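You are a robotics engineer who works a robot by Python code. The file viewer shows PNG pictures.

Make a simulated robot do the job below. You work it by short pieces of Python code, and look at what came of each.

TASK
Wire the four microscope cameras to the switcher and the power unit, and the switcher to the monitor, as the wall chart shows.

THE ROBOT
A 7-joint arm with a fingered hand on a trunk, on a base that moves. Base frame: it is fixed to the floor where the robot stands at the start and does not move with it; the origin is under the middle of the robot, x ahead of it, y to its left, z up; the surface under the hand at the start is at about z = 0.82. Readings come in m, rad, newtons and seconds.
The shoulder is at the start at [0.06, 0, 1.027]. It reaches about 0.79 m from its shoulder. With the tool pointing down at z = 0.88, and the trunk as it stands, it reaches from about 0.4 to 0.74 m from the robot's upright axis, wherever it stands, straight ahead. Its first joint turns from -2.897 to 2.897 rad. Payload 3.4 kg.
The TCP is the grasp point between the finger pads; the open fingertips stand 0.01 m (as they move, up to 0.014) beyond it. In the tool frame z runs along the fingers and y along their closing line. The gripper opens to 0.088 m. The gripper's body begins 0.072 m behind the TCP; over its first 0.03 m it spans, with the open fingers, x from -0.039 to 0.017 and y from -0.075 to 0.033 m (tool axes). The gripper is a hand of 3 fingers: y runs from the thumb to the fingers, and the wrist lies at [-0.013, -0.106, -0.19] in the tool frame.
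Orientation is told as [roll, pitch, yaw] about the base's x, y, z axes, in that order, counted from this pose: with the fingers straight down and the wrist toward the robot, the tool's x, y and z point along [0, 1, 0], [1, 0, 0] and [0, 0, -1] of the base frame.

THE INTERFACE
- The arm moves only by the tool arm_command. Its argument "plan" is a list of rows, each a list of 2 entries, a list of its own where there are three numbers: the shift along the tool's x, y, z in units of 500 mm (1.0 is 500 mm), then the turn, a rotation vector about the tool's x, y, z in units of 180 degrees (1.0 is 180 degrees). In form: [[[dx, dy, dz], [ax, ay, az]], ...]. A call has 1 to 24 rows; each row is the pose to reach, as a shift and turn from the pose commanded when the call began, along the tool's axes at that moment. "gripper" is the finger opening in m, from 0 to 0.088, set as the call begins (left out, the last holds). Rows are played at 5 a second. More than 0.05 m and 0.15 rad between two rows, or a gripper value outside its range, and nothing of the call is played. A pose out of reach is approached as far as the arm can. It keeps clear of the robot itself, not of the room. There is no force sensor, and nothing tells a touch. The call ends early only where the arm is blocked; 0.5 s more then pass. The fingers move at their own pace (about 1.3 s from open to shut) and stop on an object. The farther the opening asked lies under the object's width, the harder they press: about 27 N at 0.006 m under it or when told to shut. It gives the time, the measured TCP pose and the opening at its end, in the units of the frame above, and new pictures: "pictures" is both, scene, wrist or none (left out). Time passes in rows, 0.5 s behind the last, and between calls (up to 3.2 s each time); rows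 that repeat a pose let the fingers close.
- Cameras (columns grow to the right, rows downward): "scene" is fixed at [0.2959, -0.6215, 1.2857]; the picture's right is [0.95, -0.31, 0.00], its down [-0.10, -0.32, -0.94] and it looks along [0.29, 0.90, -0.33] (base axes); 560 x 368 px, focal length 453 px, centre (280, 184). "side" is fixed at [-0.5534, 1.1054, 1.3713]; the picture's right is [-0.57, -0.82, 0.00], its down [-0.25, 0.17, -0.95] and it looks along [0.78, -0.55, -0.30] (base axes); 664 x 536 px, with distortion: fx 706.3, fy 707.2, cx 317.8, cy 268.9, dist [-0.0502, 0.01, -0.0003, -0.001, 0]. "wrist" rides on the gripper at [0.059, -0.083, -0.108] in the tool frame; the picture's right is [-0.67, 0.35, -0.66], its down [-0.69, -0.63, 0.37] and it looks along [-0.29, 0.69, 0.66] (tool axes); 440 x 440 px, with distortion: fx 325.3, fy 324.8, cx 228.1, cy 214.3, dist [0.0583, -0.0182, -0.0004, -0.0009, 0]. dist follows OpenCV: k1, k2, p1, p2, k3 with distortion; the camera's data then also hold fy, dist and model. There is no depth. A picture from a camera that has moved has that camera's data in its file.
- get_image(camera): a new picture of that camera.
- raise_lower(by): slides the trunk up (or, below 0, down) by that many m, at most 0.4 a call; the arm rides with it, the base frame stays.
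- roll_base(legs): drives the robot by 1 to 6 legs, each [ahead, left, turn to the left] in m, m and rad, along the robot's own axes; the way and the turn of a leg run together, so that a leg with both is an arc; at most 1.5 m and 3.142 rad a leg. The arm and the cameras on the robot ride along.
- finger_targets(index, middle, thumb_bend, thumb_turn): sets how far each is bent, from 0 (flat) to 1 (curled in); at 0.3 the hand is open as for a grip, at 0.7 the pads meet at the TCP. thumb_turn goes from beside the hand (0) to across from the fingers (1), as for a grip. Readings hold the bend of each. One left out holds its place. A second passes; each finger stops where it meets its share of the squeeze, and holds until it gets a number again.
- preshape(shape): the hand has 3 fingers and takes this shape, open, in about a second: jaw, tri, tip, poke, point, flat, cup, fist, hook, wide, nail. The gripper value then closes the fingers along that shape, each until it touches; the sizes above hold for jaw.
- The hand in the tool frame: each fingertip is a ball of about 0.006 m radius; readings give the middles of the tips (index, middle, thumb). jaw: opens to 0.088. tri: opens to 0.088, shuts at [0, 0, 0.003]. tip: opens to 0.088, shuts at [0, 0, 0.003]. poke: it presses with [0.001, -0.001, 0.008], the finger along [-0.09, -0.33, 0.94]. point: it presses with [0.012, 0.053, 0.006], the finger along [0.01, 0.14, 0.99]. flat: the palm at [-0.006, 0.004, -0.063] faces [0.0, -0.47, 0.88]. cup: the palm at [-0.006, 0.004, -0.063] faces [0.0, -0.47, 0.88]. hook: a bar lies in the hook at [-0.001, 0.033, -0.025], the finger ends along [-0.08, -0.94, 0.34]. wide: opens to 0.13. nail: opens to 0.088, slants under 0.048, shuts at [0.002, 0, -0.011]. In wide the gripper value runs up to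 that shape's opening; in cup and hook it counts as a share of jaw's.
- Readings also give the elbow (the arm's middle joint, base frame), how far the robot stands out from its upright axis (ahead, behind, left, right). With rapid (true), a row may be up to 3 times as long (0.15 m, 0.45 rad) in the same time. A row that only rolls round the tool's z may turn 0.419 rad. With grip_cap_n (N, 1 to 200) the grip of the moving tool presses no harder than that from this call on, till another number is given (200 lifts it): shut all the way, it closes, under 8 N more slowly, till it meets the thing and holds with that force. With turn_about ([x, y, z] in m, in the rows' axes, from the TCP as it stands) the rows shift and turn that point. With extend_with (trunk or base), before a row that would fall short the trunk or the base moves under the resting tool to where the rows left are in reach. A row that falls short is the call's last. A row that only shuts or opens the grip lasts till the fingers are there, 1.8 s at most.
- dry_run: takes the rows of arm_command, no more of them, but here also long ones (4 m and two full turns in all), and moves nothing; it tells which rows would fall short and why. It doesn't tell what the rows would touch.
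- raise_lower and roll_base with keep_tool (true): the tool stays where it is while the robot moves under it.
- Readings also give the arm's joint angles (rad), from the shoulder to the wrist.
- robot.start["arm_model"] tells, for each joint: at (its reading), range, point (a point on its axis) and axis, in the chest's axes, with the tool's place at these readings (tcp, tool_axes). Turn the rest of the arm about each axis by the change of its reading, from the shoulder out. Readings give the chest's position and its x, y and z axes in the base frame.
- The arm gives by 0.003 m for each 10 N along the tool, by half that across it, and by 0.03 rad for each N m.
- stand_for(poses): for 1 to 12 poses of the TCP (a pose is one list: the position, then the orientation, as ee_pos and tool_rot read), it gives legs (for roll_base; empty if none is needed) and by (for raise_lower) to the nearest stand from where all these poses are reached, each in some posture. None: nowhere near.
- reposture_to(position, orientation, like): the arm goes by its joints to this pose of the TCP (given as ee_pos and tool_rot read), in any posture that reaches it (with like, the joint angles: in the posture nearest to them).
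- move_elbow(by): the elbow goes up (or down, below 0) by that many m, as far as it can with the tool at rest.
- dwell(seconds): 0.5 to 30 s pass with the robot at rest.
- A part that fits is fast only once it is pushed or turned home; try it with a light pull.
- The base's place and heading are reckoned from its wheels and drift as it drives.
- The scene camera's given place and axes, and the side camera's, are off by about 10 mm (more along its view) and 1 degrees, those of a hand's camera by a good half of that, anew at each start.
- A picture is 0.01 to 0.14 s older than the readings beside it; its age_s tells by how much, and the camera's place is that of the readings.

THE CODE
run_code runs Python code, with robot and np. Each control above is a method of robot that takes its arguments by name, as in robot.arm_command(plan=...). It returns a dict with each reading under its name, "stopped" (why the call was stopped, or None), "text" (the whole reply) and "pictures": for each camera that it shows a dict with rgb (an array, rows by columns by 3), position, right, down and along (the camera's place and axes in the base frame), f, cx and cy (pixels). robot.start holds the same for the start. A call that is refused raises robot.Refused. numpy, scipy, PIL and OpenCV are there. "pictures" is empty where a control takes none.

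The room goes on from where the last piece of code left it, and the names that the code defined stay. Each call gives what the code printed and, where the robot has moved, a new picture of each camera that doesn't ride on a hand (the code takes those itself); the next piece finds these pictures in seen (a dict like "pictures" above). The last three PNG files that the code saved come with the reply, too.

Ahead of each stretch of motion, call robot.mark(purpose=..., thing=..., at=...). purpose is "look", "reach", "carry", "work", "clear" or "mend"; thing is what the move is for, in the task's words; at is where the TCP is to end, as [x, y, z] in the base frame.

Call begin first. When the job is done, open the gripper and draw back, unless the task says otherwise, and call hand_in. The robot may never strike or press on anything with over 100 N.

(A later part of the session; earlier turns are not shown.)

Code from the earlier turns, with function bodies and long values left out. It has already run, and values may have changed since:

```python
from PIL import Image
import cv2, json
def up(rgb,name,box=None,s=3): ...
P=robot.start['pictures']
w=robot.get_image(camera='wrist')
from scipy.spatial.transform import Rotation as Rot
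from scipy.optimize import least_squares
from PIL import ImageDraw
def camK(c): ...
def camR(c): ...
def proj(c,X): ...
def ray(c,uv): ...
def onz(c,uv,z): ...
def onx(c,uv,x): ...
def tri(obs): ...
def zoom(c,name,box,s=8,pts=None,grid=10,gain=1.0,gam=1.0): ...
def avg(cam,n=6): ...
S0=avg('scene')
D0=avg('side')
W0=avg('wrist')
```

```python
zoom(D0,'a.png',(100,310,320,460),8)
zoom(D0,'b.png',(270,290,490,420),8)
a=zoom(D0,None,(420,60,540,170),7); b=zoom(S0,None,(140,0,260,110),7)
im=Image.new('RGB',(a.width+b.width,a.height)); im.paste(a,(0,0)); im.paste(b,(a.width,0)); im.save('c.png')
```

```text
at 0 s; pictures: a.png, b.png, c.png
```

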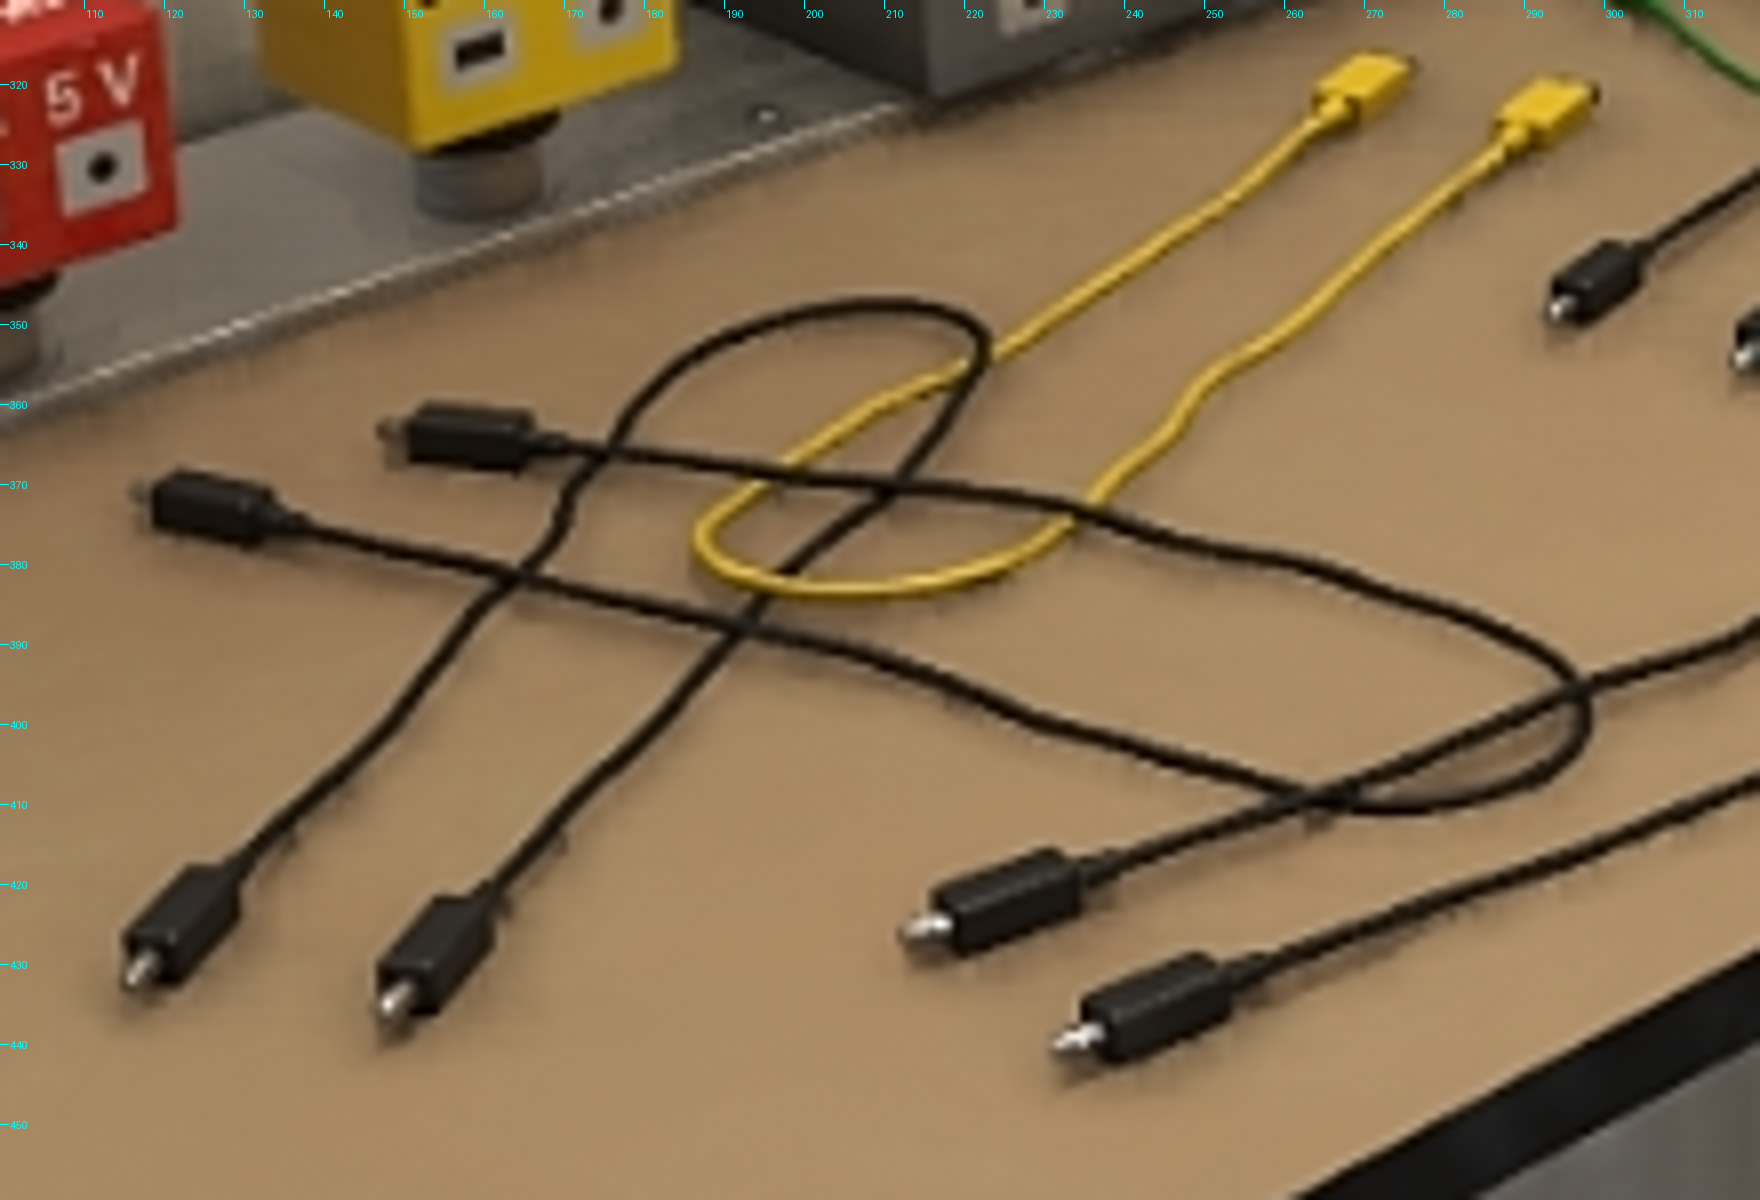

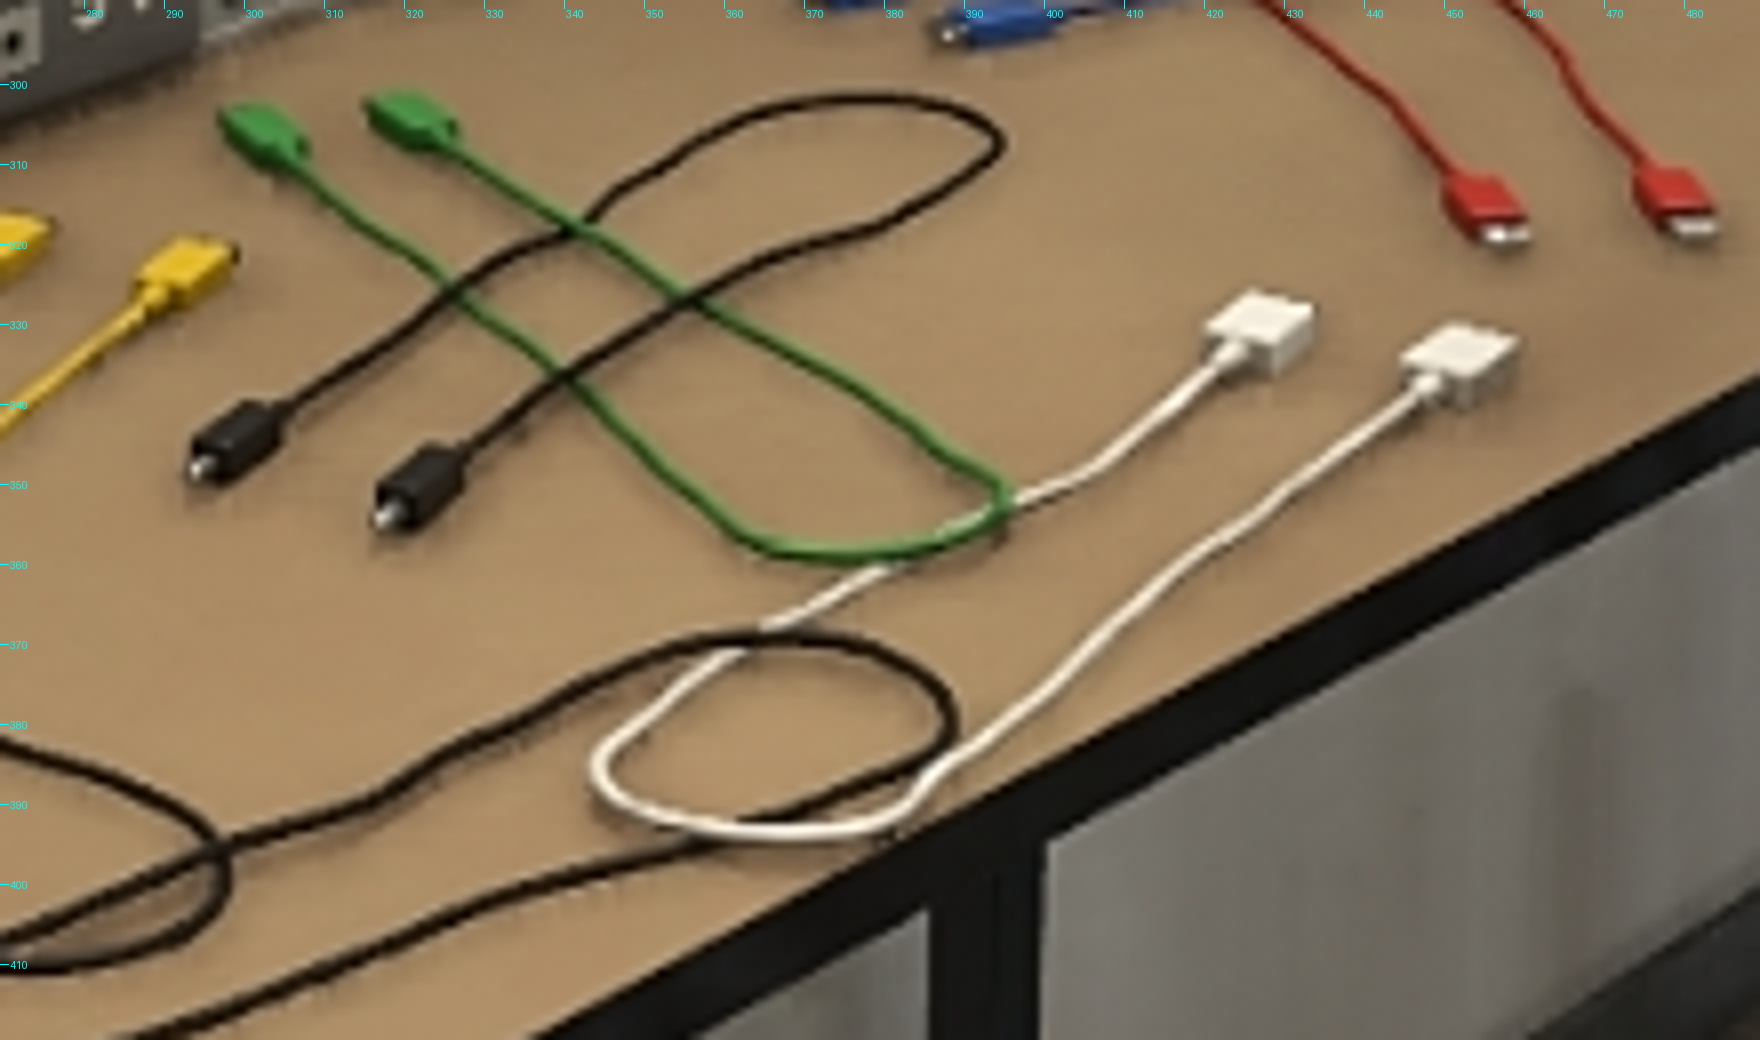

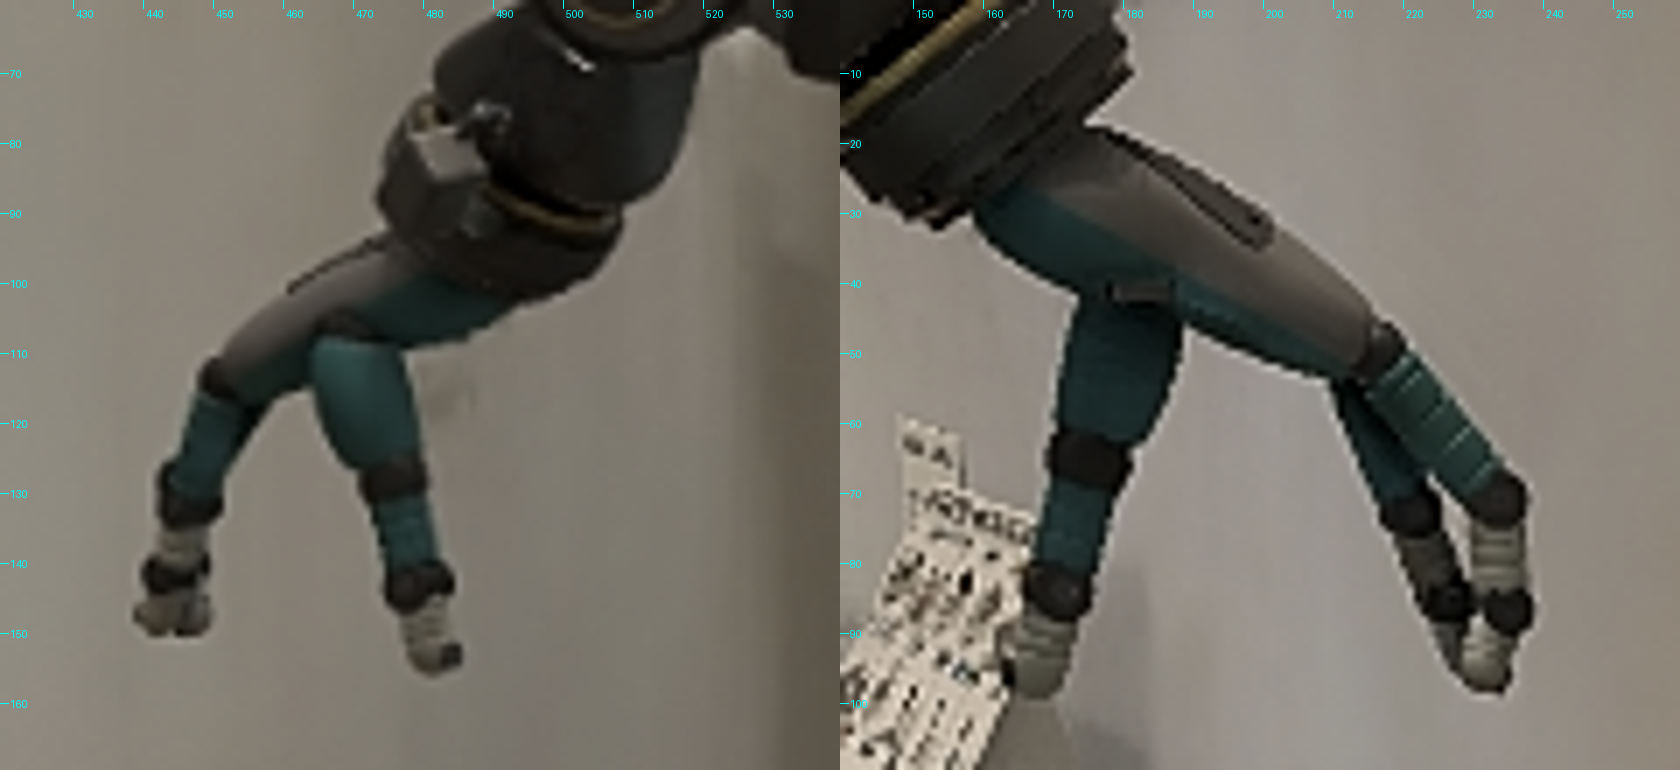

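```python
oS=dict(rD=(237.75,151.6),rP=(242.9,154.6),yD=(257,163),yP=(262.9,166.4),IN1=(282.5,170.4),IN2=(290.25,174.6),IN3=(297.9,178.9),IN4=(306.1,183.4),OUT=(318.25,190.25),
 DC1=(284.4,190),DC2=(291.5,194.5),DC3=(299.25,199.6),DC4=(307.5,205),gD=(349.4,217.9),gP=(360.25,224),bD=(393,243.5),bP=(406.75,251.6),MON=(460.5,301.7),
 chBR=(411.5,176.4),scr=(340.9,226.75),chBL=(295.6,131.0),chTL=(297.7,21.7),chTR=(429,23.5))
oD=dict(rD=(93.5,336.4),rP=(112.2,330.4),yD=(159.4,315.5),yP=(175.8,310.6),IN1=(223.6,284.9),IN2=(238.5,280.6),IN3=(253.1,276.2),IN4=(267.1,272.2),OUT=(285.2,266.8),
 DC1=(228.5,308.8),DC2=(243.2,303.9),DC3=(257.4,299.2),DC4=(270.9,294.8),gD=(324.1,264.25),gP=(335,260.9),bD=(362.6,252.25),bP=(372.4,249.4),MON=(403.75,250.9),
 chBR=(295.75,216.75),scr=(298.4,289.25),chBL=(118.2,258.6))
oW=dict(IN4=(33,37.5),OUT=(71.2,67.7),DC4=(30.3,70),DC3=(2.2,49.5),gD=(137.3,133.3),gP=(156.2,147.8),bD=(201.3,182.8),bP=(216.5,194.5),MON=(252.8,235.7),chBR=(207,77.8),scr=(98.8,118.7))
for k in oD:
    ob=[(S0,oS[k]),(D0,oD[k])]+([(W0,oW[k])] if k in oW else [])
    print(k,*tri(ob))
R0=np.array([[0,1,0],[1,0,0],[0,0,-1.]]).T
def Rof(rpy): return Rot.from_euler('xyz',rpy).as_matrix()@R0
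def rpyof(R): return Rot.from_matrix(R@R0.T).as_euler('xyz')
st=robot.start
tips=np.array(st['ee_pos'])+np.array(st['fingertips'])@Rof(st['tool_rot']).T
print(proj(S0,tips),proj(D0,tips),proj(W0,tips))
Rt=Rof(st['tool_rot'])
print(Rt.T@(W0['position']-st['ee_pos']), camR(W0)@Rt)
zoom(W0,'a.png',(0,140,440,440),4,pts=proj(W0,tips),grid=20)
```

```text
rD [0.6093 0.7747 0.8904] [array([-0.2,  0.5]), array([-0.3, -0.9])]
rP [0.6176 0.7379 0.8899] [array([-0.1,  0.3]), array([-0.2, -0.6])]
yD [0.6372 0.6391 0.8895] [array([-0. ,  0.1]), array([-0. , -0.1])]
yP [0.645  0.6022 0.8889] [array([-0. ,  0.1]), array([-0. , -0.1])]
IN1 [0.6673 0.4858 0.9111] [array([ 0.1, -0.4]), array([0.2, 0.5])]
IN2 [0.6758 0.4468 0.9106] [array([ 0.1, -0.4]), array([0.2, 0.5])]
IN3 [0.683  0.4078 0.9107] [array([ 0.2, -0.5]), array([0.2, 0.6])]
IN4 [0.6945 0.3607 0.9102] [array([3. , 0.6]), array([ 2.6, -0.4]), array([-7.6, -4.8])]
OUT [0.7047 0.3079 0.9104] [array([3. , 0.3]), array([ 2.6, -0.4]), array([-6.7, -3.8])]
DC1 [0.6694 0.476  0.8572] [array([ 0.1, -0.2]), array([0.1, 0.2])]
DC2 [0.6764 0.4374 0.8575] [array([ 0.1, -0.3]), array([0.2, 0.3])]
DC3 [0.6884 0.3893 0.8562] [array([3. , 0.9]), array([ 2.9, -0.4]), array([-8.2, -5.4])]
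DC4 [0.696  0.3509 0.8561] [array([3.1, 0.5]), array([ 2.8, -0.4]), array([-7.4, -4.3])]
gD [0.727  0.187  0.8887] [array([ 2.9, -0.7]), array([ 2.4, -0.1]), array([-4.7, -1.7])]
gP [0.7339 0.1506 0.8892] [array([ 2.9, -0.8]), array([ 2.3, -0.2]), array([-4.5, -1.4])]
bD [0.7523 0.0529 0.8895] [array([ 3. , -1.6]), array([ 2.1, -0. ]), array([-3.8, -0.7])]
bP [0.7591 0.0166 0.8896] [array([ 3. , -1.8]), array([ 2. , -0.1]), array([-3.8, -0.5])]
MON [ 0.7829 -0.1094  0.859 ] [array([ 3.6, -3.1]), array([1.7, 0.1]), array([-3.4,  0.4])]
chBR [0.8644 0.1749 0.9733] [array([ 2.4, -0.7]), array([2.3, 0.2]), array([-3.5, -2.6])]
scr [0.7399 0.25   0.8362] [array([ 3., -0.]), array([ 2.7, -0.2]), array([-5.2, -2.8])]
chBL [0.7691 0.6644 0.9731] [array([ 0. , -0.1]), array([0. , 0.1])]
[[237.0797  93.1367]
 [240.4114  94.9925]
 [174.024   96.0067]] [[444.4988 148.1307]
 [448.6719 148.0388]
 [483.0889 153.6399]] [[243.172  203.7593]
 [259.0076 219.1629]
 [157.7027 390.4255]]
[ 0.057  -0.0819 -0.1079] [[-0.6699  0.3468 -0.6565]
 [-0.6853 -0.6292  0.3668]
 [-0.2859  0.6956  0.6591]]
at 0 s; pictures: a.png
```

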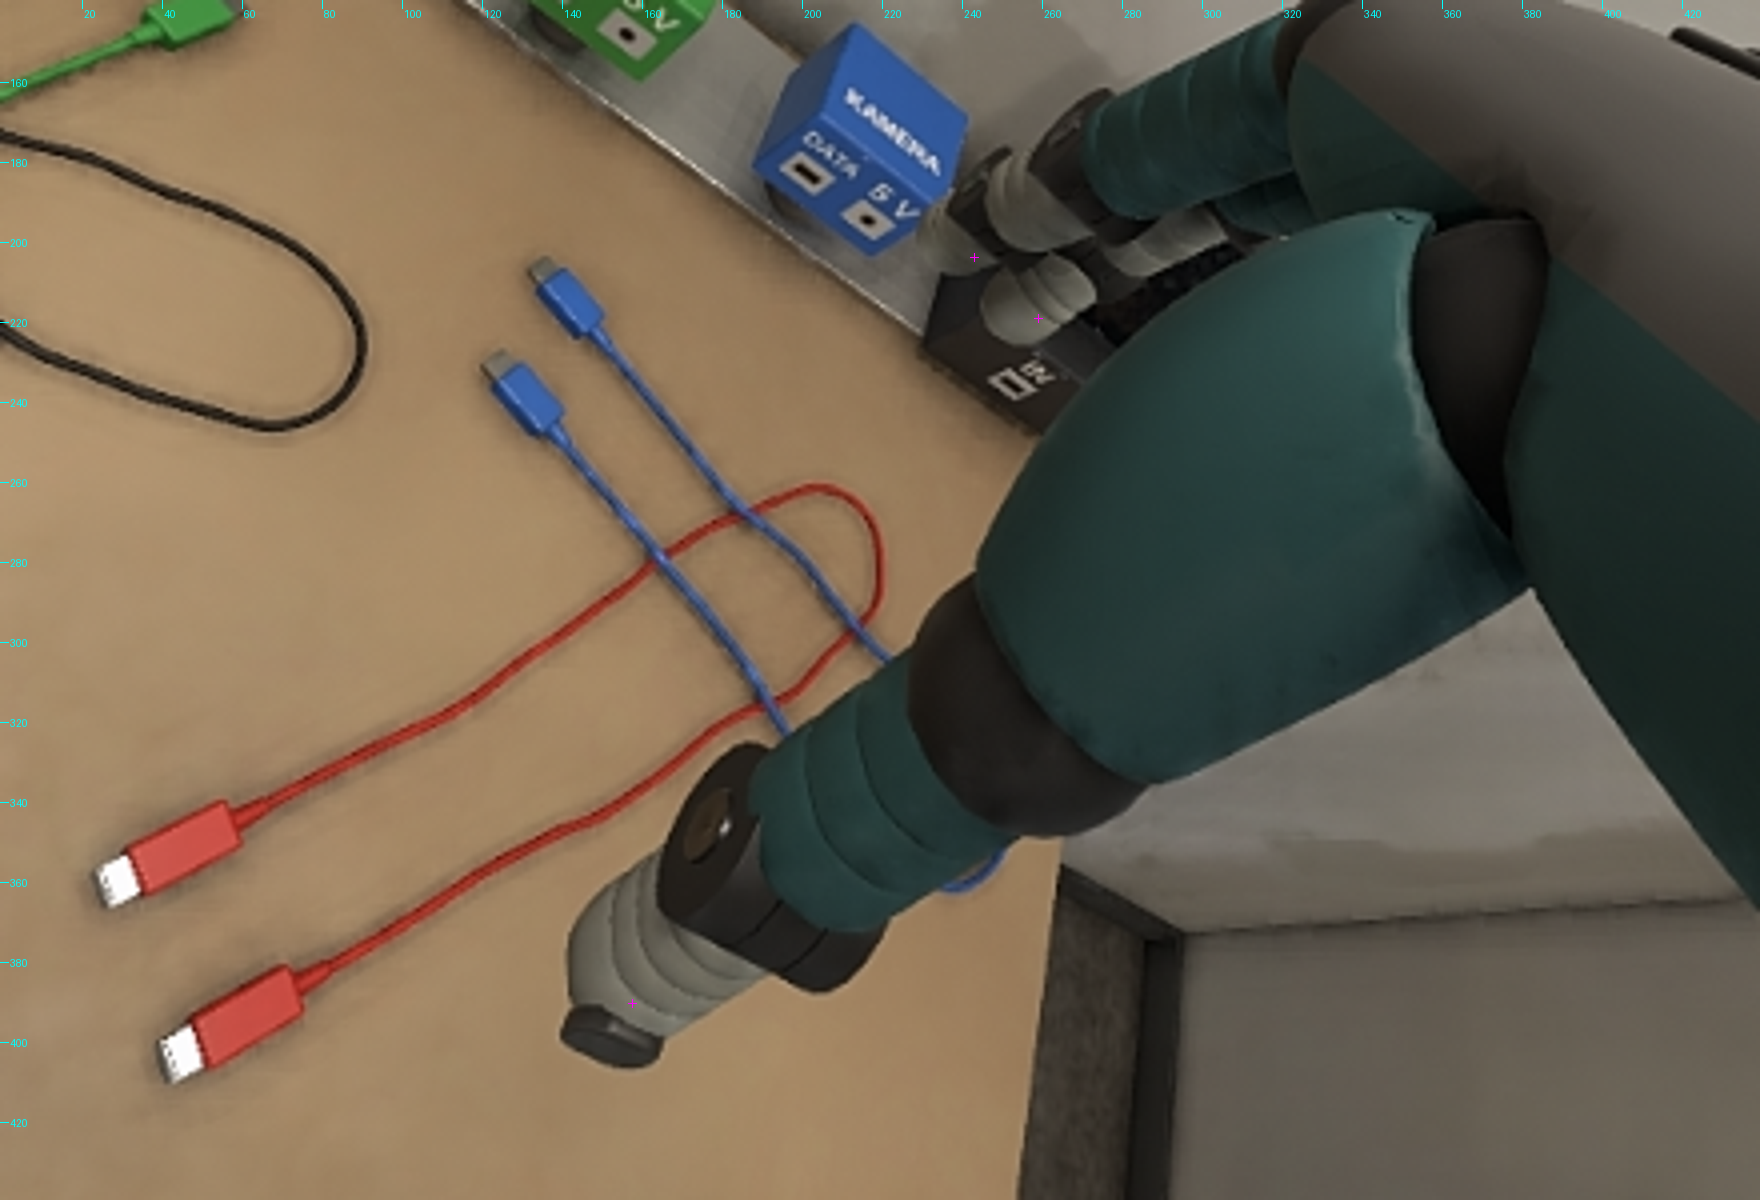

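```python
def adj(c,p):
    # p: rotvec in camera frame (3), shift in camera frame (3)
    R=camR(c); R2=Rot.from_rotvec(p[:3]).as_matrix().T@R
    d=dict(c); d['right'],d['down'],d['along']=R2; d['position']=c['position']+R.T@p[3:6]; return d
names=[k for k in oD]
X0=np.array([tri([(S0,oS[k]),(D0,oD[k])])[0] for k in names])
tipobs={'S':{1:(231.9,94.9),2:(167.6,95.5)},'D':{0:(441.9,147.1),1:(446.9,147.1),2:(481.2,152.6)},'W':{0:(238.5,198),1:(254.5,215),2:(156,382)}}
def res(p):
    cs={'S':adj(S0,p[0:6]),'D':adj(D0,p[6:12]),'W':adj(W0,p[12:18])}
    X=p[18:].reshape(-1,3); r=[]
    for n,o in (('S',oS),('D',oD),('W',oW)):
        idx=[i for i,k in enumerate(names) if k in o]
        r.append(((proj(cs[n],X[idx])-np.array([o[names[i]] for i in idx]))/0.25).ravel())
        for j,uv in tipobs[n].items(): r.append((proj(cs[n],tips[j])[0]-uv)/(0.7 if n!='W' else 3))
    r.append(p[0:3]/0.012);r.append(p[3:6]/[.008,.008,.015]);r.append(p[6:9]/0.012);r.append(p[9:12]/[.008,.008,.015]);r.append(p[12:15]/0.007);r.append(p[15:18]/.004)
    Z=dict(zip(names,X))
    for g in (['rD','rP','yD','yP','gD','gP','bD','bP'],['IN1','IN2','IN3','IN4','OUT'],['DC1','DC2','DC3','DC4'],['chBL','chBR']):
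        z=np.array([Z[k][2] for k in g]); r.append((z-z.mean())/0.0003)
    return np.concatenate(r)
sol=least_squares(res,np.r_[np.zeros(18),X0.ravel()],x_scale=0.01)
print(sol.cost,sol.x[:18].reshape(3,6))
pS,pD,pW=sol.x[:18].reshape(3,6)
SK=dict(zip(names,sol.x[18:].reshape(-1,3)))
socks=[k for k in names if k not in('chBR','chBL','scr')]
A=np.array([SK[k] for k in socks]); u,s,vt=np.linalg.svd(A[:,:2]-A[:,:2].mean(0)); t=vt[0]*np.sign(vt[0][1]); TH=np.arctan2(-t[0],t[1]); print(np.degrees(TH))
RT=Rot.from_euler('z',TH).as_matrix()
for k in names: print(k,SK[k],RT.T@SK[k])
def topview(c,name,z=0.825,xr=(0.2,0.95),yr=(-0.5,0.9),ppm=1300,gain=1.2):
    # table frame, x up, y left
    H=int((xr[1]-xr[0])*ppm);Wd=int((yr[1]-yr[0])*ppm)
    xs=xr[1]-(np.arange(H)+.5)/ppm; ys=yr[1]-(np.arange(Wd)+.5)/ppm
    G=np.stack(list(np.meshgrid(xs,ys,indexing='ij'))+[np.full((H,Wd),z)],-1).reshape(-1,3)@RT.T
    uv=proj(c,G); uv[((G-c['position'])@camR(c)[2])<0.02]=-100
    uv=uv.reshape(H,Wd,2).astype(np.float32)
    im=cv2.remap(c['rgb'],uv[...,0],uv[...,1],cv2.INTER_CUBIC)
    im=Image.fromarray(np.clip(im*gain,0,255).astype(np.uint8)); d=ImageDraw.Draw(im)
    st_=0.05 if ppm<3000 else 0.01
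    for x in np.arange(np.ceil(xr[0]/st_)*st_,xr[1],st_):
        d.text((2,(xr[1]-x)*ppm-5),'%.2f'%x,fill=(0,255,255))
        for y in np.arange(np.ceil(yr[0]/st_)*st_,yr[1],st_):
            a,b=(yr[1]-y)*ppm,(xr[1]-x)*ppm; d.line([a-2,b,a+2,b],fill=(0,255,255)); d.line([a,b-2,a,b+2],fill=(0,255,255))
    for y in np.arange(np.ceil(yr[0]/st_)*st_,yr[1],st_): d.text(((yr[1]-y)*ppm-10,2),'%.2f'%y,fill=(0,255,255))
    if name: im.save(name)
    return im
topview(adj(S0,pS),'a.png');topview(adj(D0,pD),'b.png');topview(adj(W0,pW),'c.png')
```

```text
16.342128410191638 [[-0.009   0.0091 -0.0055  0.0083 -0.0039 -0.0162]
 [-0.0033  0.0022  0.0046  0.0004 -0.0044  0.0024]
 [ 0.0015 -0.0034  0.0107  0.0022  0.0027 -0.0017]]
10.74206388367422
rD [0.6278 0.7654 0.8826] [0.7594 0.635  0.8826]
rP [0.6358 0.7282 0.8825] [0.7603 0.5969 0.8825]
yD [0.6548 0.6283 0.8826] [0.7604 0.4952 0.8826]
yP [0.6621 0.5911 0.8825] [0.7607 0.4573 0.8825]
IN1 [0.6836 0.4736 0.9055] [0.7599 0.3379 0.9055]
IN2 [0.6917 0.4344 0.9053] [0.7605 0.2978 0.9053]
IN3 [0.6987 0.3951 0.9054] [0.7601 0.258  0.9054]
IN4 [0.7062 0.3564 0.9055] [0.7602 0.2185 0.9055]
OUT [0.7167 0.3028 0.9054] [0.7605 0.1639 0.9054]
DC1 [0.6859 0.4638 0.8507] [0.7604 0.3278 0.8507]
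DC2 [0.6928 0.4249 0.8509] [0.7599 0.2884 0.8509]
DC3 [0.7    0.3851 0.8507] [0.7596 0.2479 0.8507]
DC4 [0.7078 0.3463 0.8507] [0.76   0.2083 0.8507]
gD [0.7396 0.1803 0.8825] [0.7602 0.0393 0.8825]
gP [0.7467 0.1431 0.8826] [0.7603 0.0014 0.8826]
bD [0.7655 0.0434 0.8825] [ 0.7602 -0.1     0.8825]
bP [0.7724 0.0064 0.8825] [ 0.7601 -0.1377  0.8825]
MON [ 0.7967 -0.1221  0.8507] [ 0.7599 -0.2684  0.8507]
chBR [0.8793 0.1664 0.9686] [ 0.8949 -0.0005  0.9686]
scr [0.7527 0.244  0.8294] [0.785  0.0995 0.8294]
chBL [0.7874 0.6535 0.9683] [0.8954 0.4953 0.9683]
at 0 s; pictures: a.png, b.png, c.png
```

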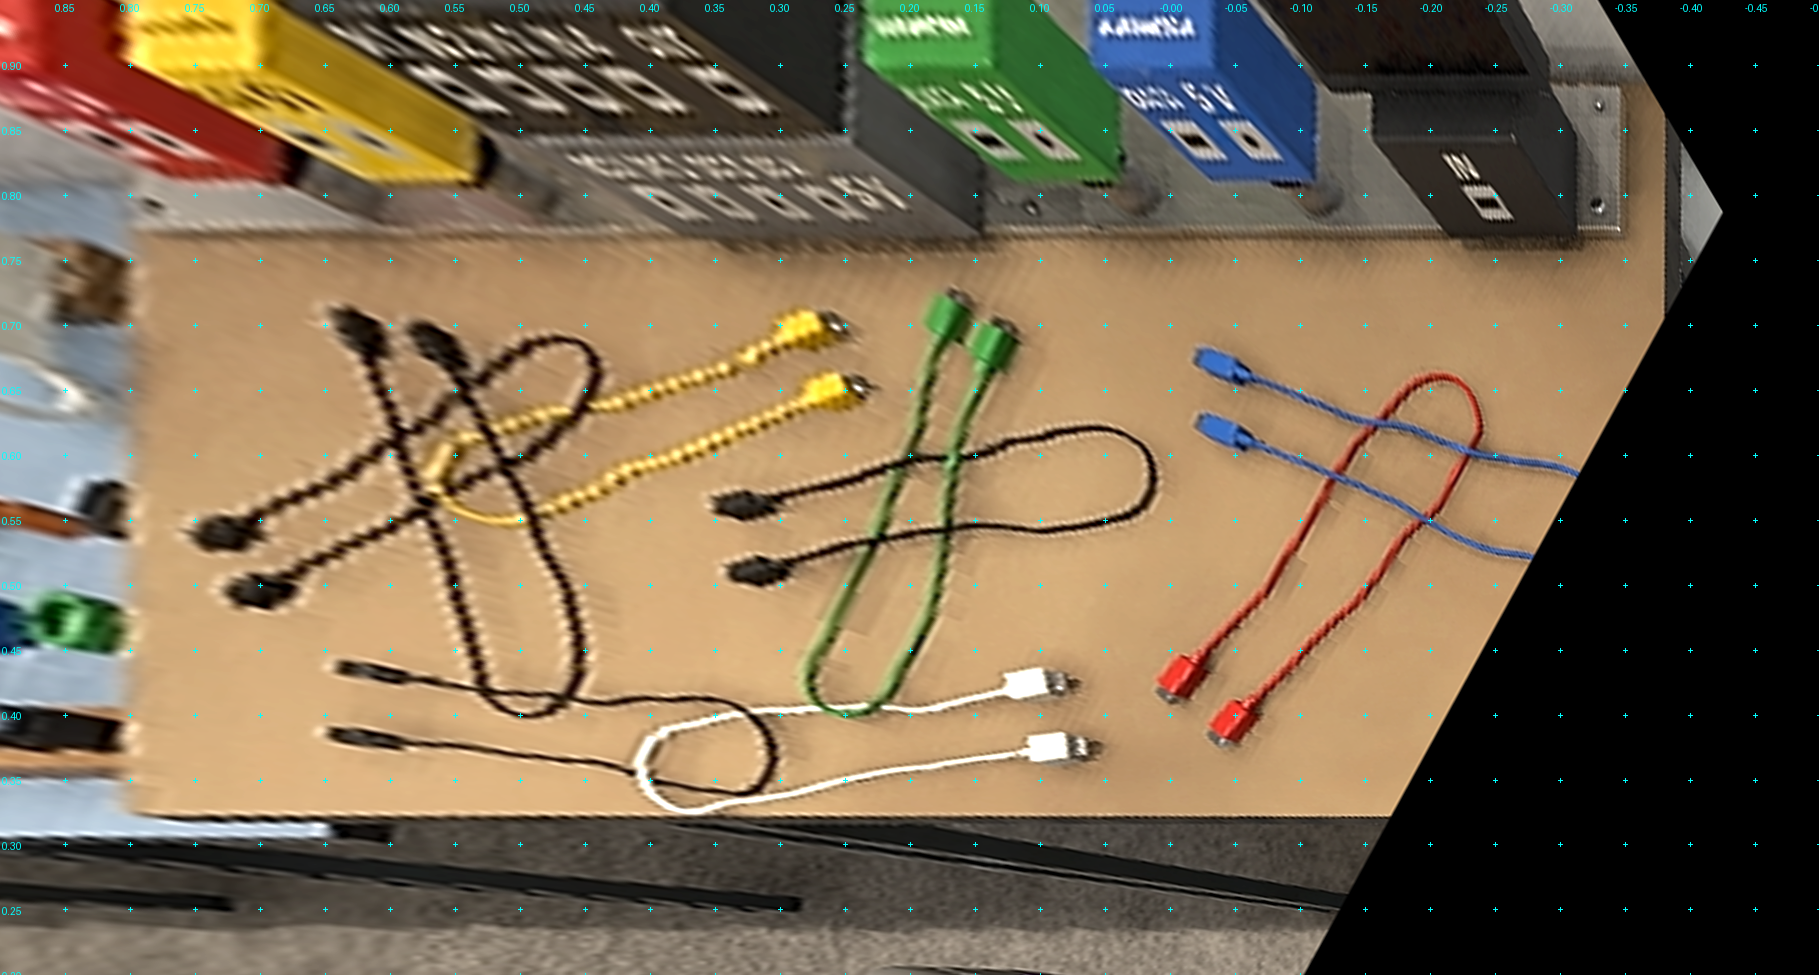

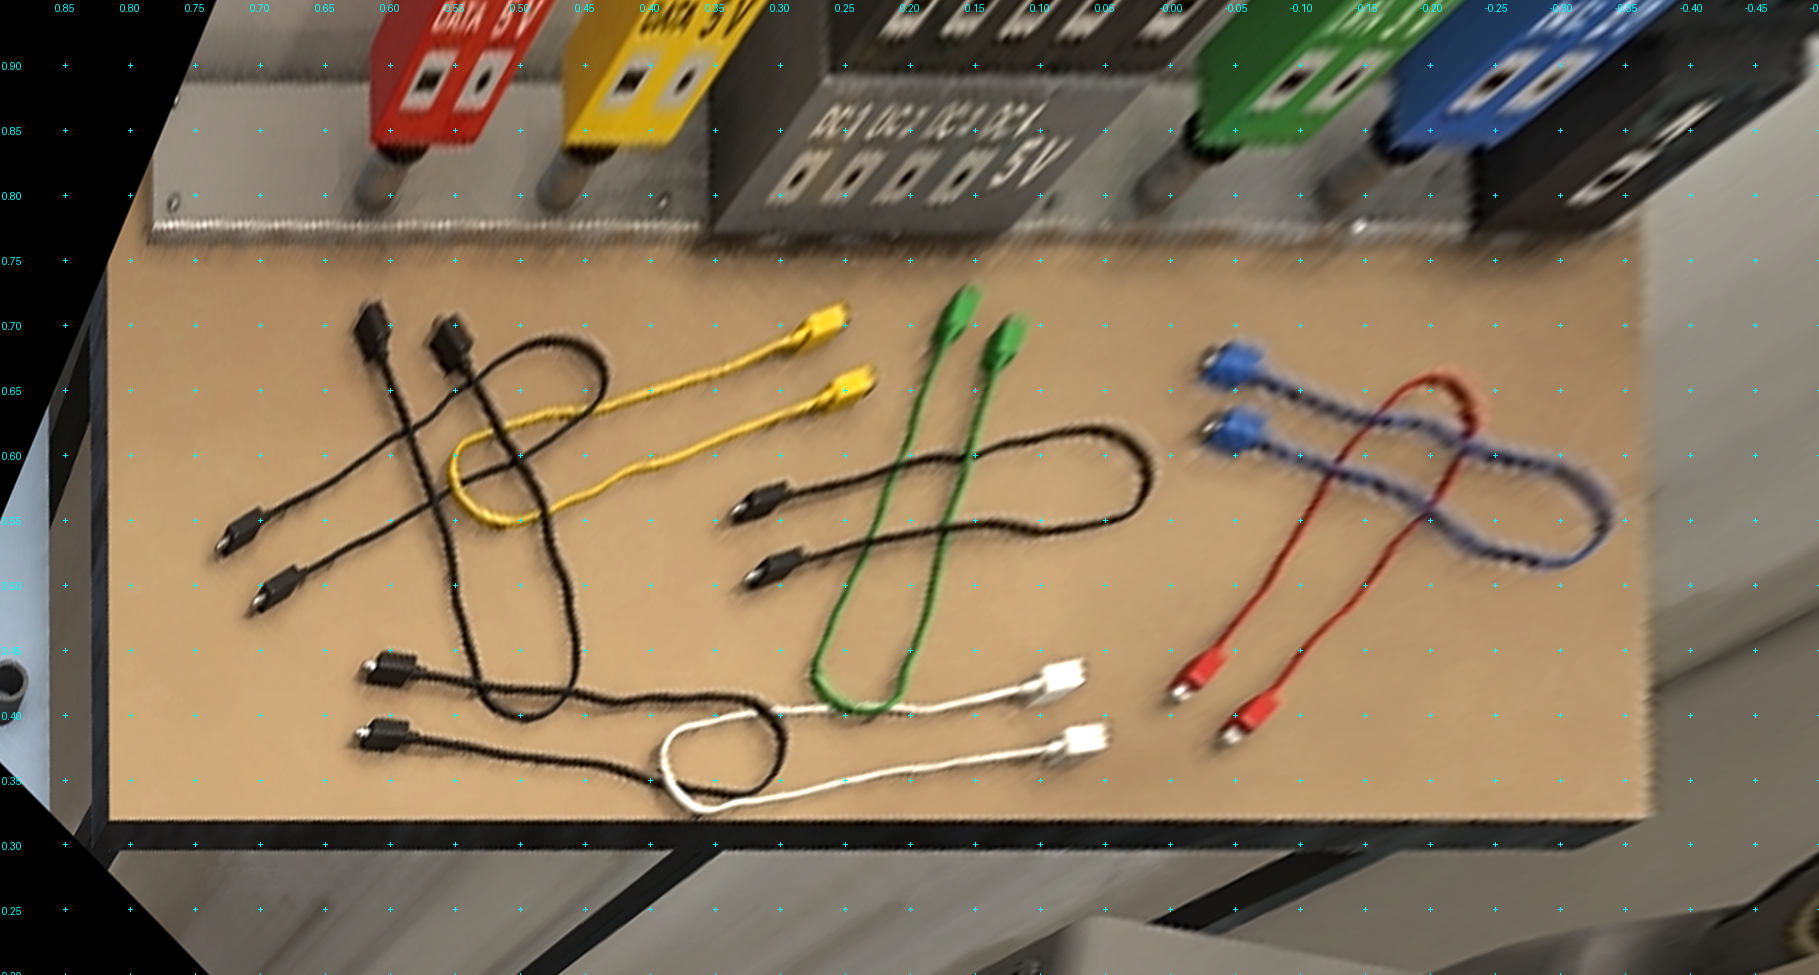

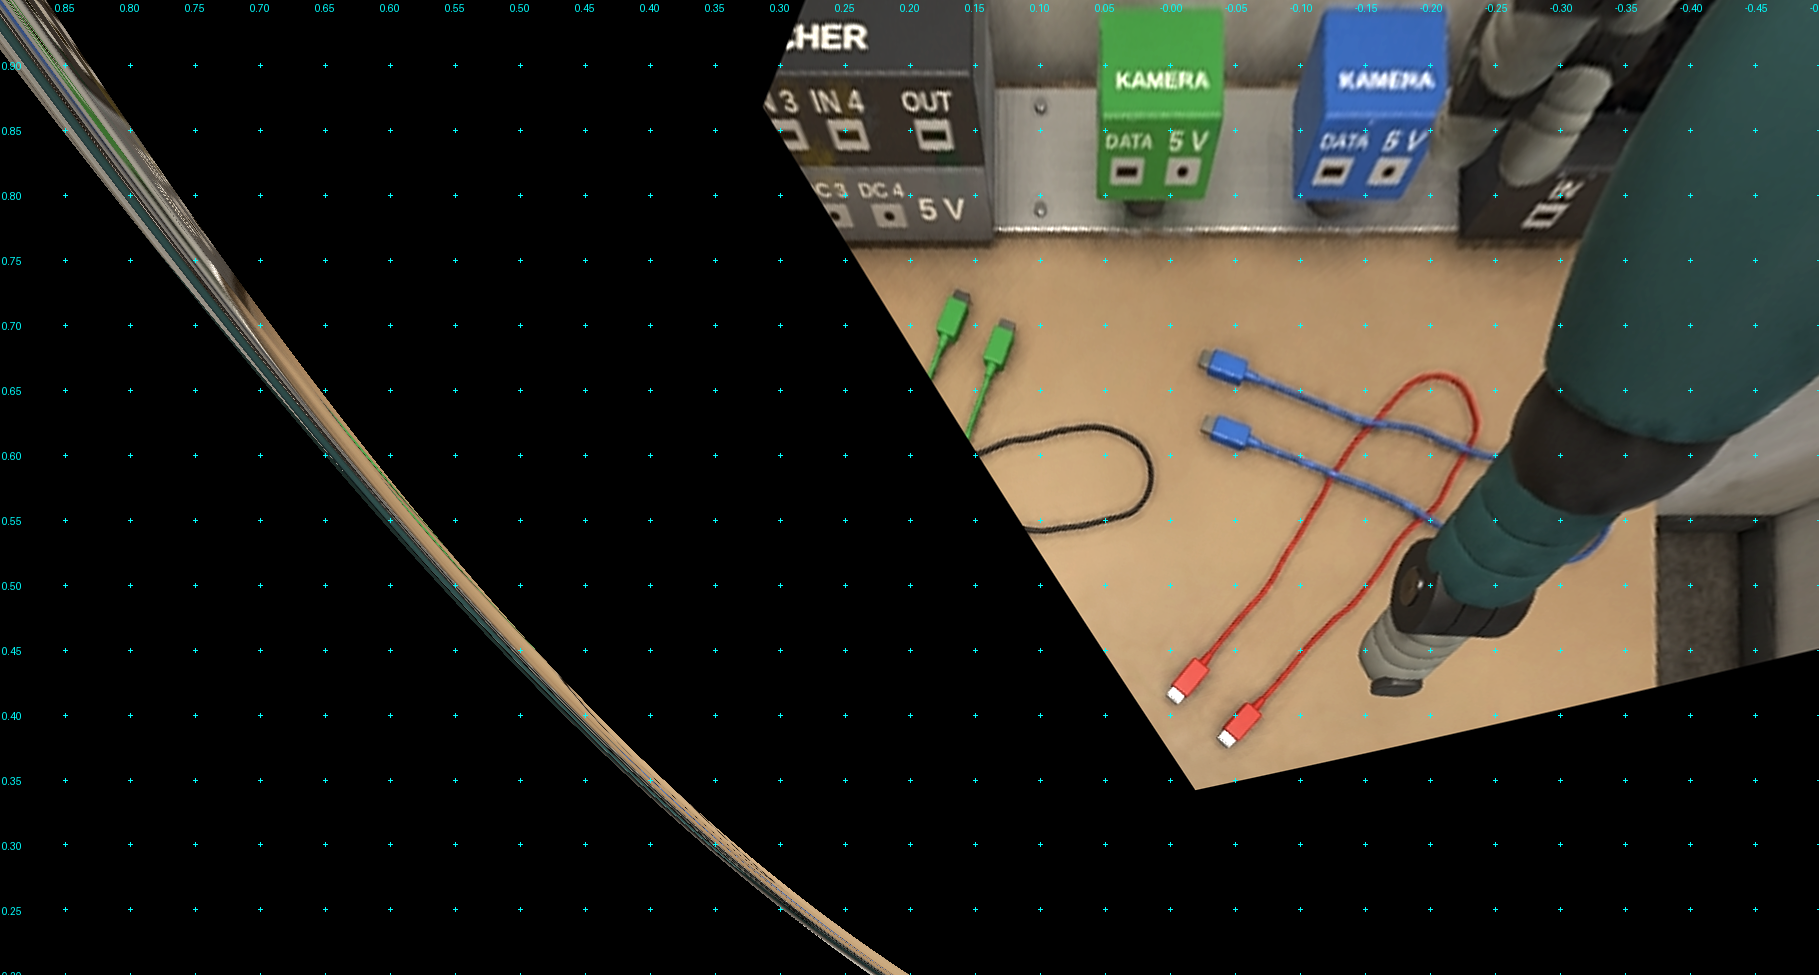

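```python
a=zoom(D0,None,(480,0,664,536),3,grid=20,gain=1.5); b=zoom(S0,None,(0,220,140,368),7,gain=1.5)
im=Image.new('RGB',(a.width+b.width,a.height)); im.paste(a,(0,0)); im.paste(b,(a.width,0)); im.save('a.png')
AM=robot.start['arm_model']
q0=np.array(AM['at']);JP=np.array(AM['point']);JA=np.array(AM['axis']);JA/=np.linalg.norm(JA,axis=1)[:,None];QR=np.array(AM['range'])
TA=np.array(AM['tool_axes']).T; u,s,vt=np.linalg.svd(TA);TA=u@vt; TP=np.array(AM['tcp'])
def fk(q,allp=False):
    R=np.eye(3);t=np.zeros(3);ps=[];ax=[]
    for i in range(7):
        ps.append(R@JP[i]+t);ax.append(R@JA[i])
        k=JA[i];a=q[i]-q0[i];Kx=np.array([[0,-k[2],k[1]],[k[2],0,-k[0]],[-k[1],k[0],0]])
        Ri=np.eye(3)+np.sin(a)*Kx+(1-np.cos(a))*Kx@Kx
        t=t+R@(JP[i]-Ri@JP[i]);R=R@Ri
    if allp: return R@TP+t,R@TA,np.array(ps),np.array(ax)
    return R@TP+t,R@TA
p,R,ps,ax=fk(np.zeros(7),True);print(p,R,ps,ax)
print(TA.T@(JP[5]-TP),TA.T@JA[6])
Sc,Dc=adj(S0,pS),adj(D0,pD)
for z in (0.6,0.7,0.75,0.8,0.83):
    print(z,onz(Sc,[(71,267),(72,300)],z),onz(Dc,[(517,353),(600,400)],z))
```

```text
[0.0908 0.0116 0.7866] [[-0.     -0.7983  0.6022]
 [ 1.     -0.0004 -0.0004]
 [ 0.0006  0.6022  0.7983]] [[ 0.0606 -0.0005 -0.1532]
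 [ 0.0607 -0.0006  0.0003]
 [ 0.0607 -0.0007  0.0784]
 [ 0.0951 -0.0008  0.2606]
 [ 0.0609 -0.0008  0.36  ]
 [ 0.061  -0.0009  0.5713]
 [ 0.061  -0.001   0.6412]] [[-0.0006  0.0006 -1.    ]
 [-0.      1.      0.0006]
 [ 0.0006 -0.0007  1.    ]
 [ 0.      1.      0.0006]
 [ 0.0005 -0.0006  1.    ]
 [-0.0001  1.      0.0006]
 [ 0.0005 -0.0006  1.    ]]
[-0.0127 -0.1059 -0.1898] [-0.0001  0.6019  0.7986]
0.6 [[0.0926 0.6696 0.6   ]
 [0.1104 0.4882 0.6   ]] [[ 0.5403 -0.304   0.6   ]
 [ 0.2553 -0.253   0.6   ]]
0.7 [[0.1224 0.4815 0.7   ]
 [0.1376 0.3262 0.7   ]] [[ 0.3995 -0.1224  0.7   ]
 [ 0.1513 -0.078   0.7   ]]
0.75 [[0.1373 0.3874 0.75  ]
 [0.1512 0.2452 0.75  ]] [[ 0.3291 -0.0316  0.75  ]
 [ 0.0992  0.0095  0.75  ]]
0.8 [[0.1522 0.2934 0.8   ]
 [0.1648 0.1642 0.8   ]] [[0.2586 0.0592 0.8   ]
 [0.0472 0.097  0.8   ]]
0.83 [[0.1611 0.237  0.83  ]
 [0.173  0.1156 0.83  ]] [[0.2164 0.1137 0.83  ]
 [0.016  0.1495 0.83  ]]
at 0 s; pictures: a.png
```

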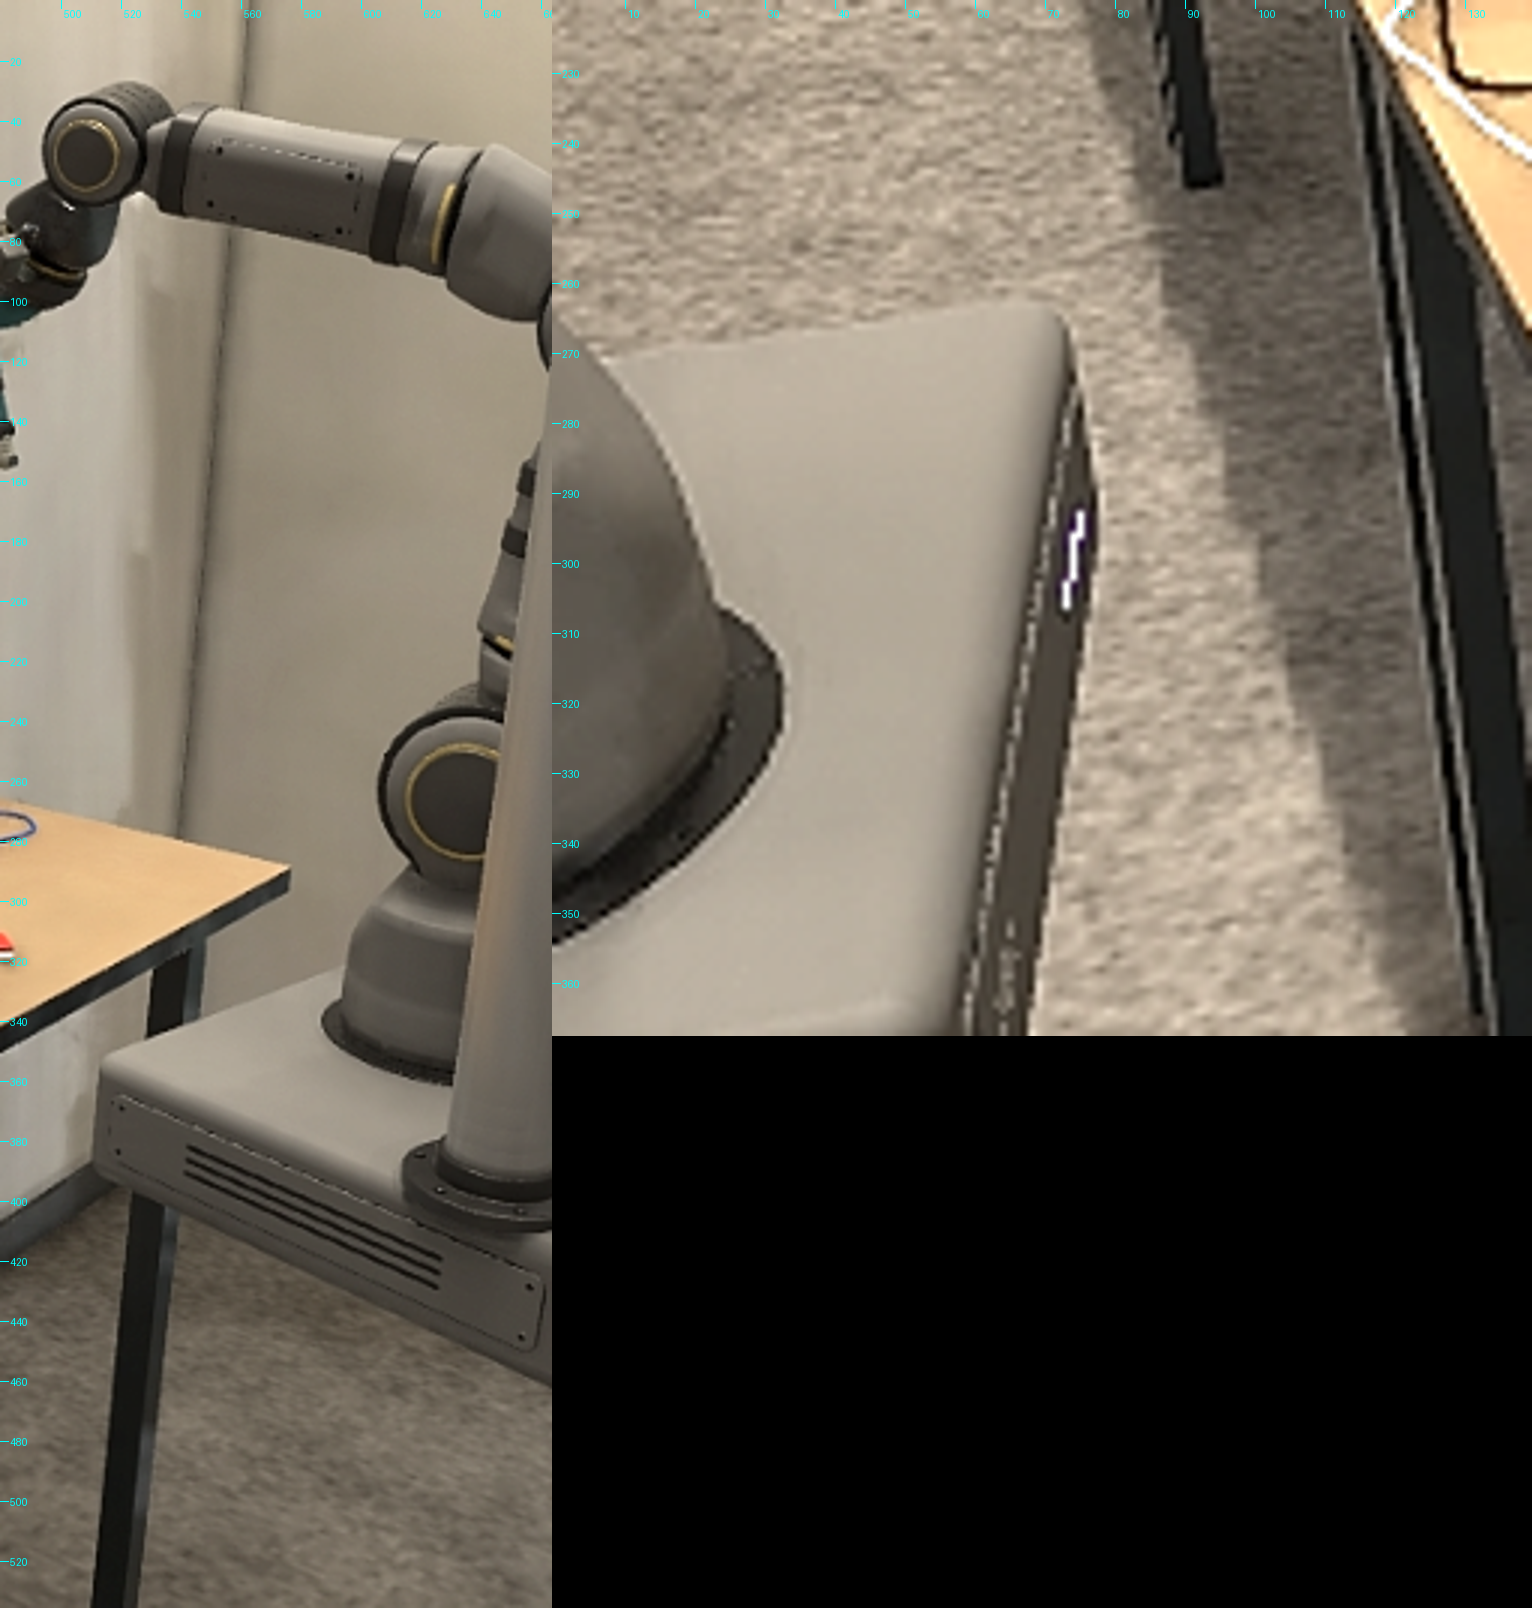

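```python
Wc=adj(W0,pW)
a=zoom(D0,None,(360,370,430,520),7,gain=2.0); b=zoom(S0,None,(90,200,190,368),6,gain=2.0)
im=Image.new('RGB',(a.width+b.width,a.height)); im.paste(a,(0,0)); im.paste(b,(a.width,0)); im.save('a.png')
print(onz(Dc,[(384,499),(391,503),(398,499)],0.0)@RT)
topview(Wc,'b.png',z=0.829,xr=(0.36,0.47),yr=(-0.1,0.03),ppm=10000)
topview(Wc,'c.png',z=0.829,xr=(0.65,0.75),yr=(0.08,0.21),ppm=10000)
```

```text
[[ 0.8469 -0.3276  0.    ]
 [ 0.8177 -0.3266  0.    ]
 [ 0.8145 -0.3583  0.    ]]
at 0 s; pictures: a.png, b.png, c.png
```

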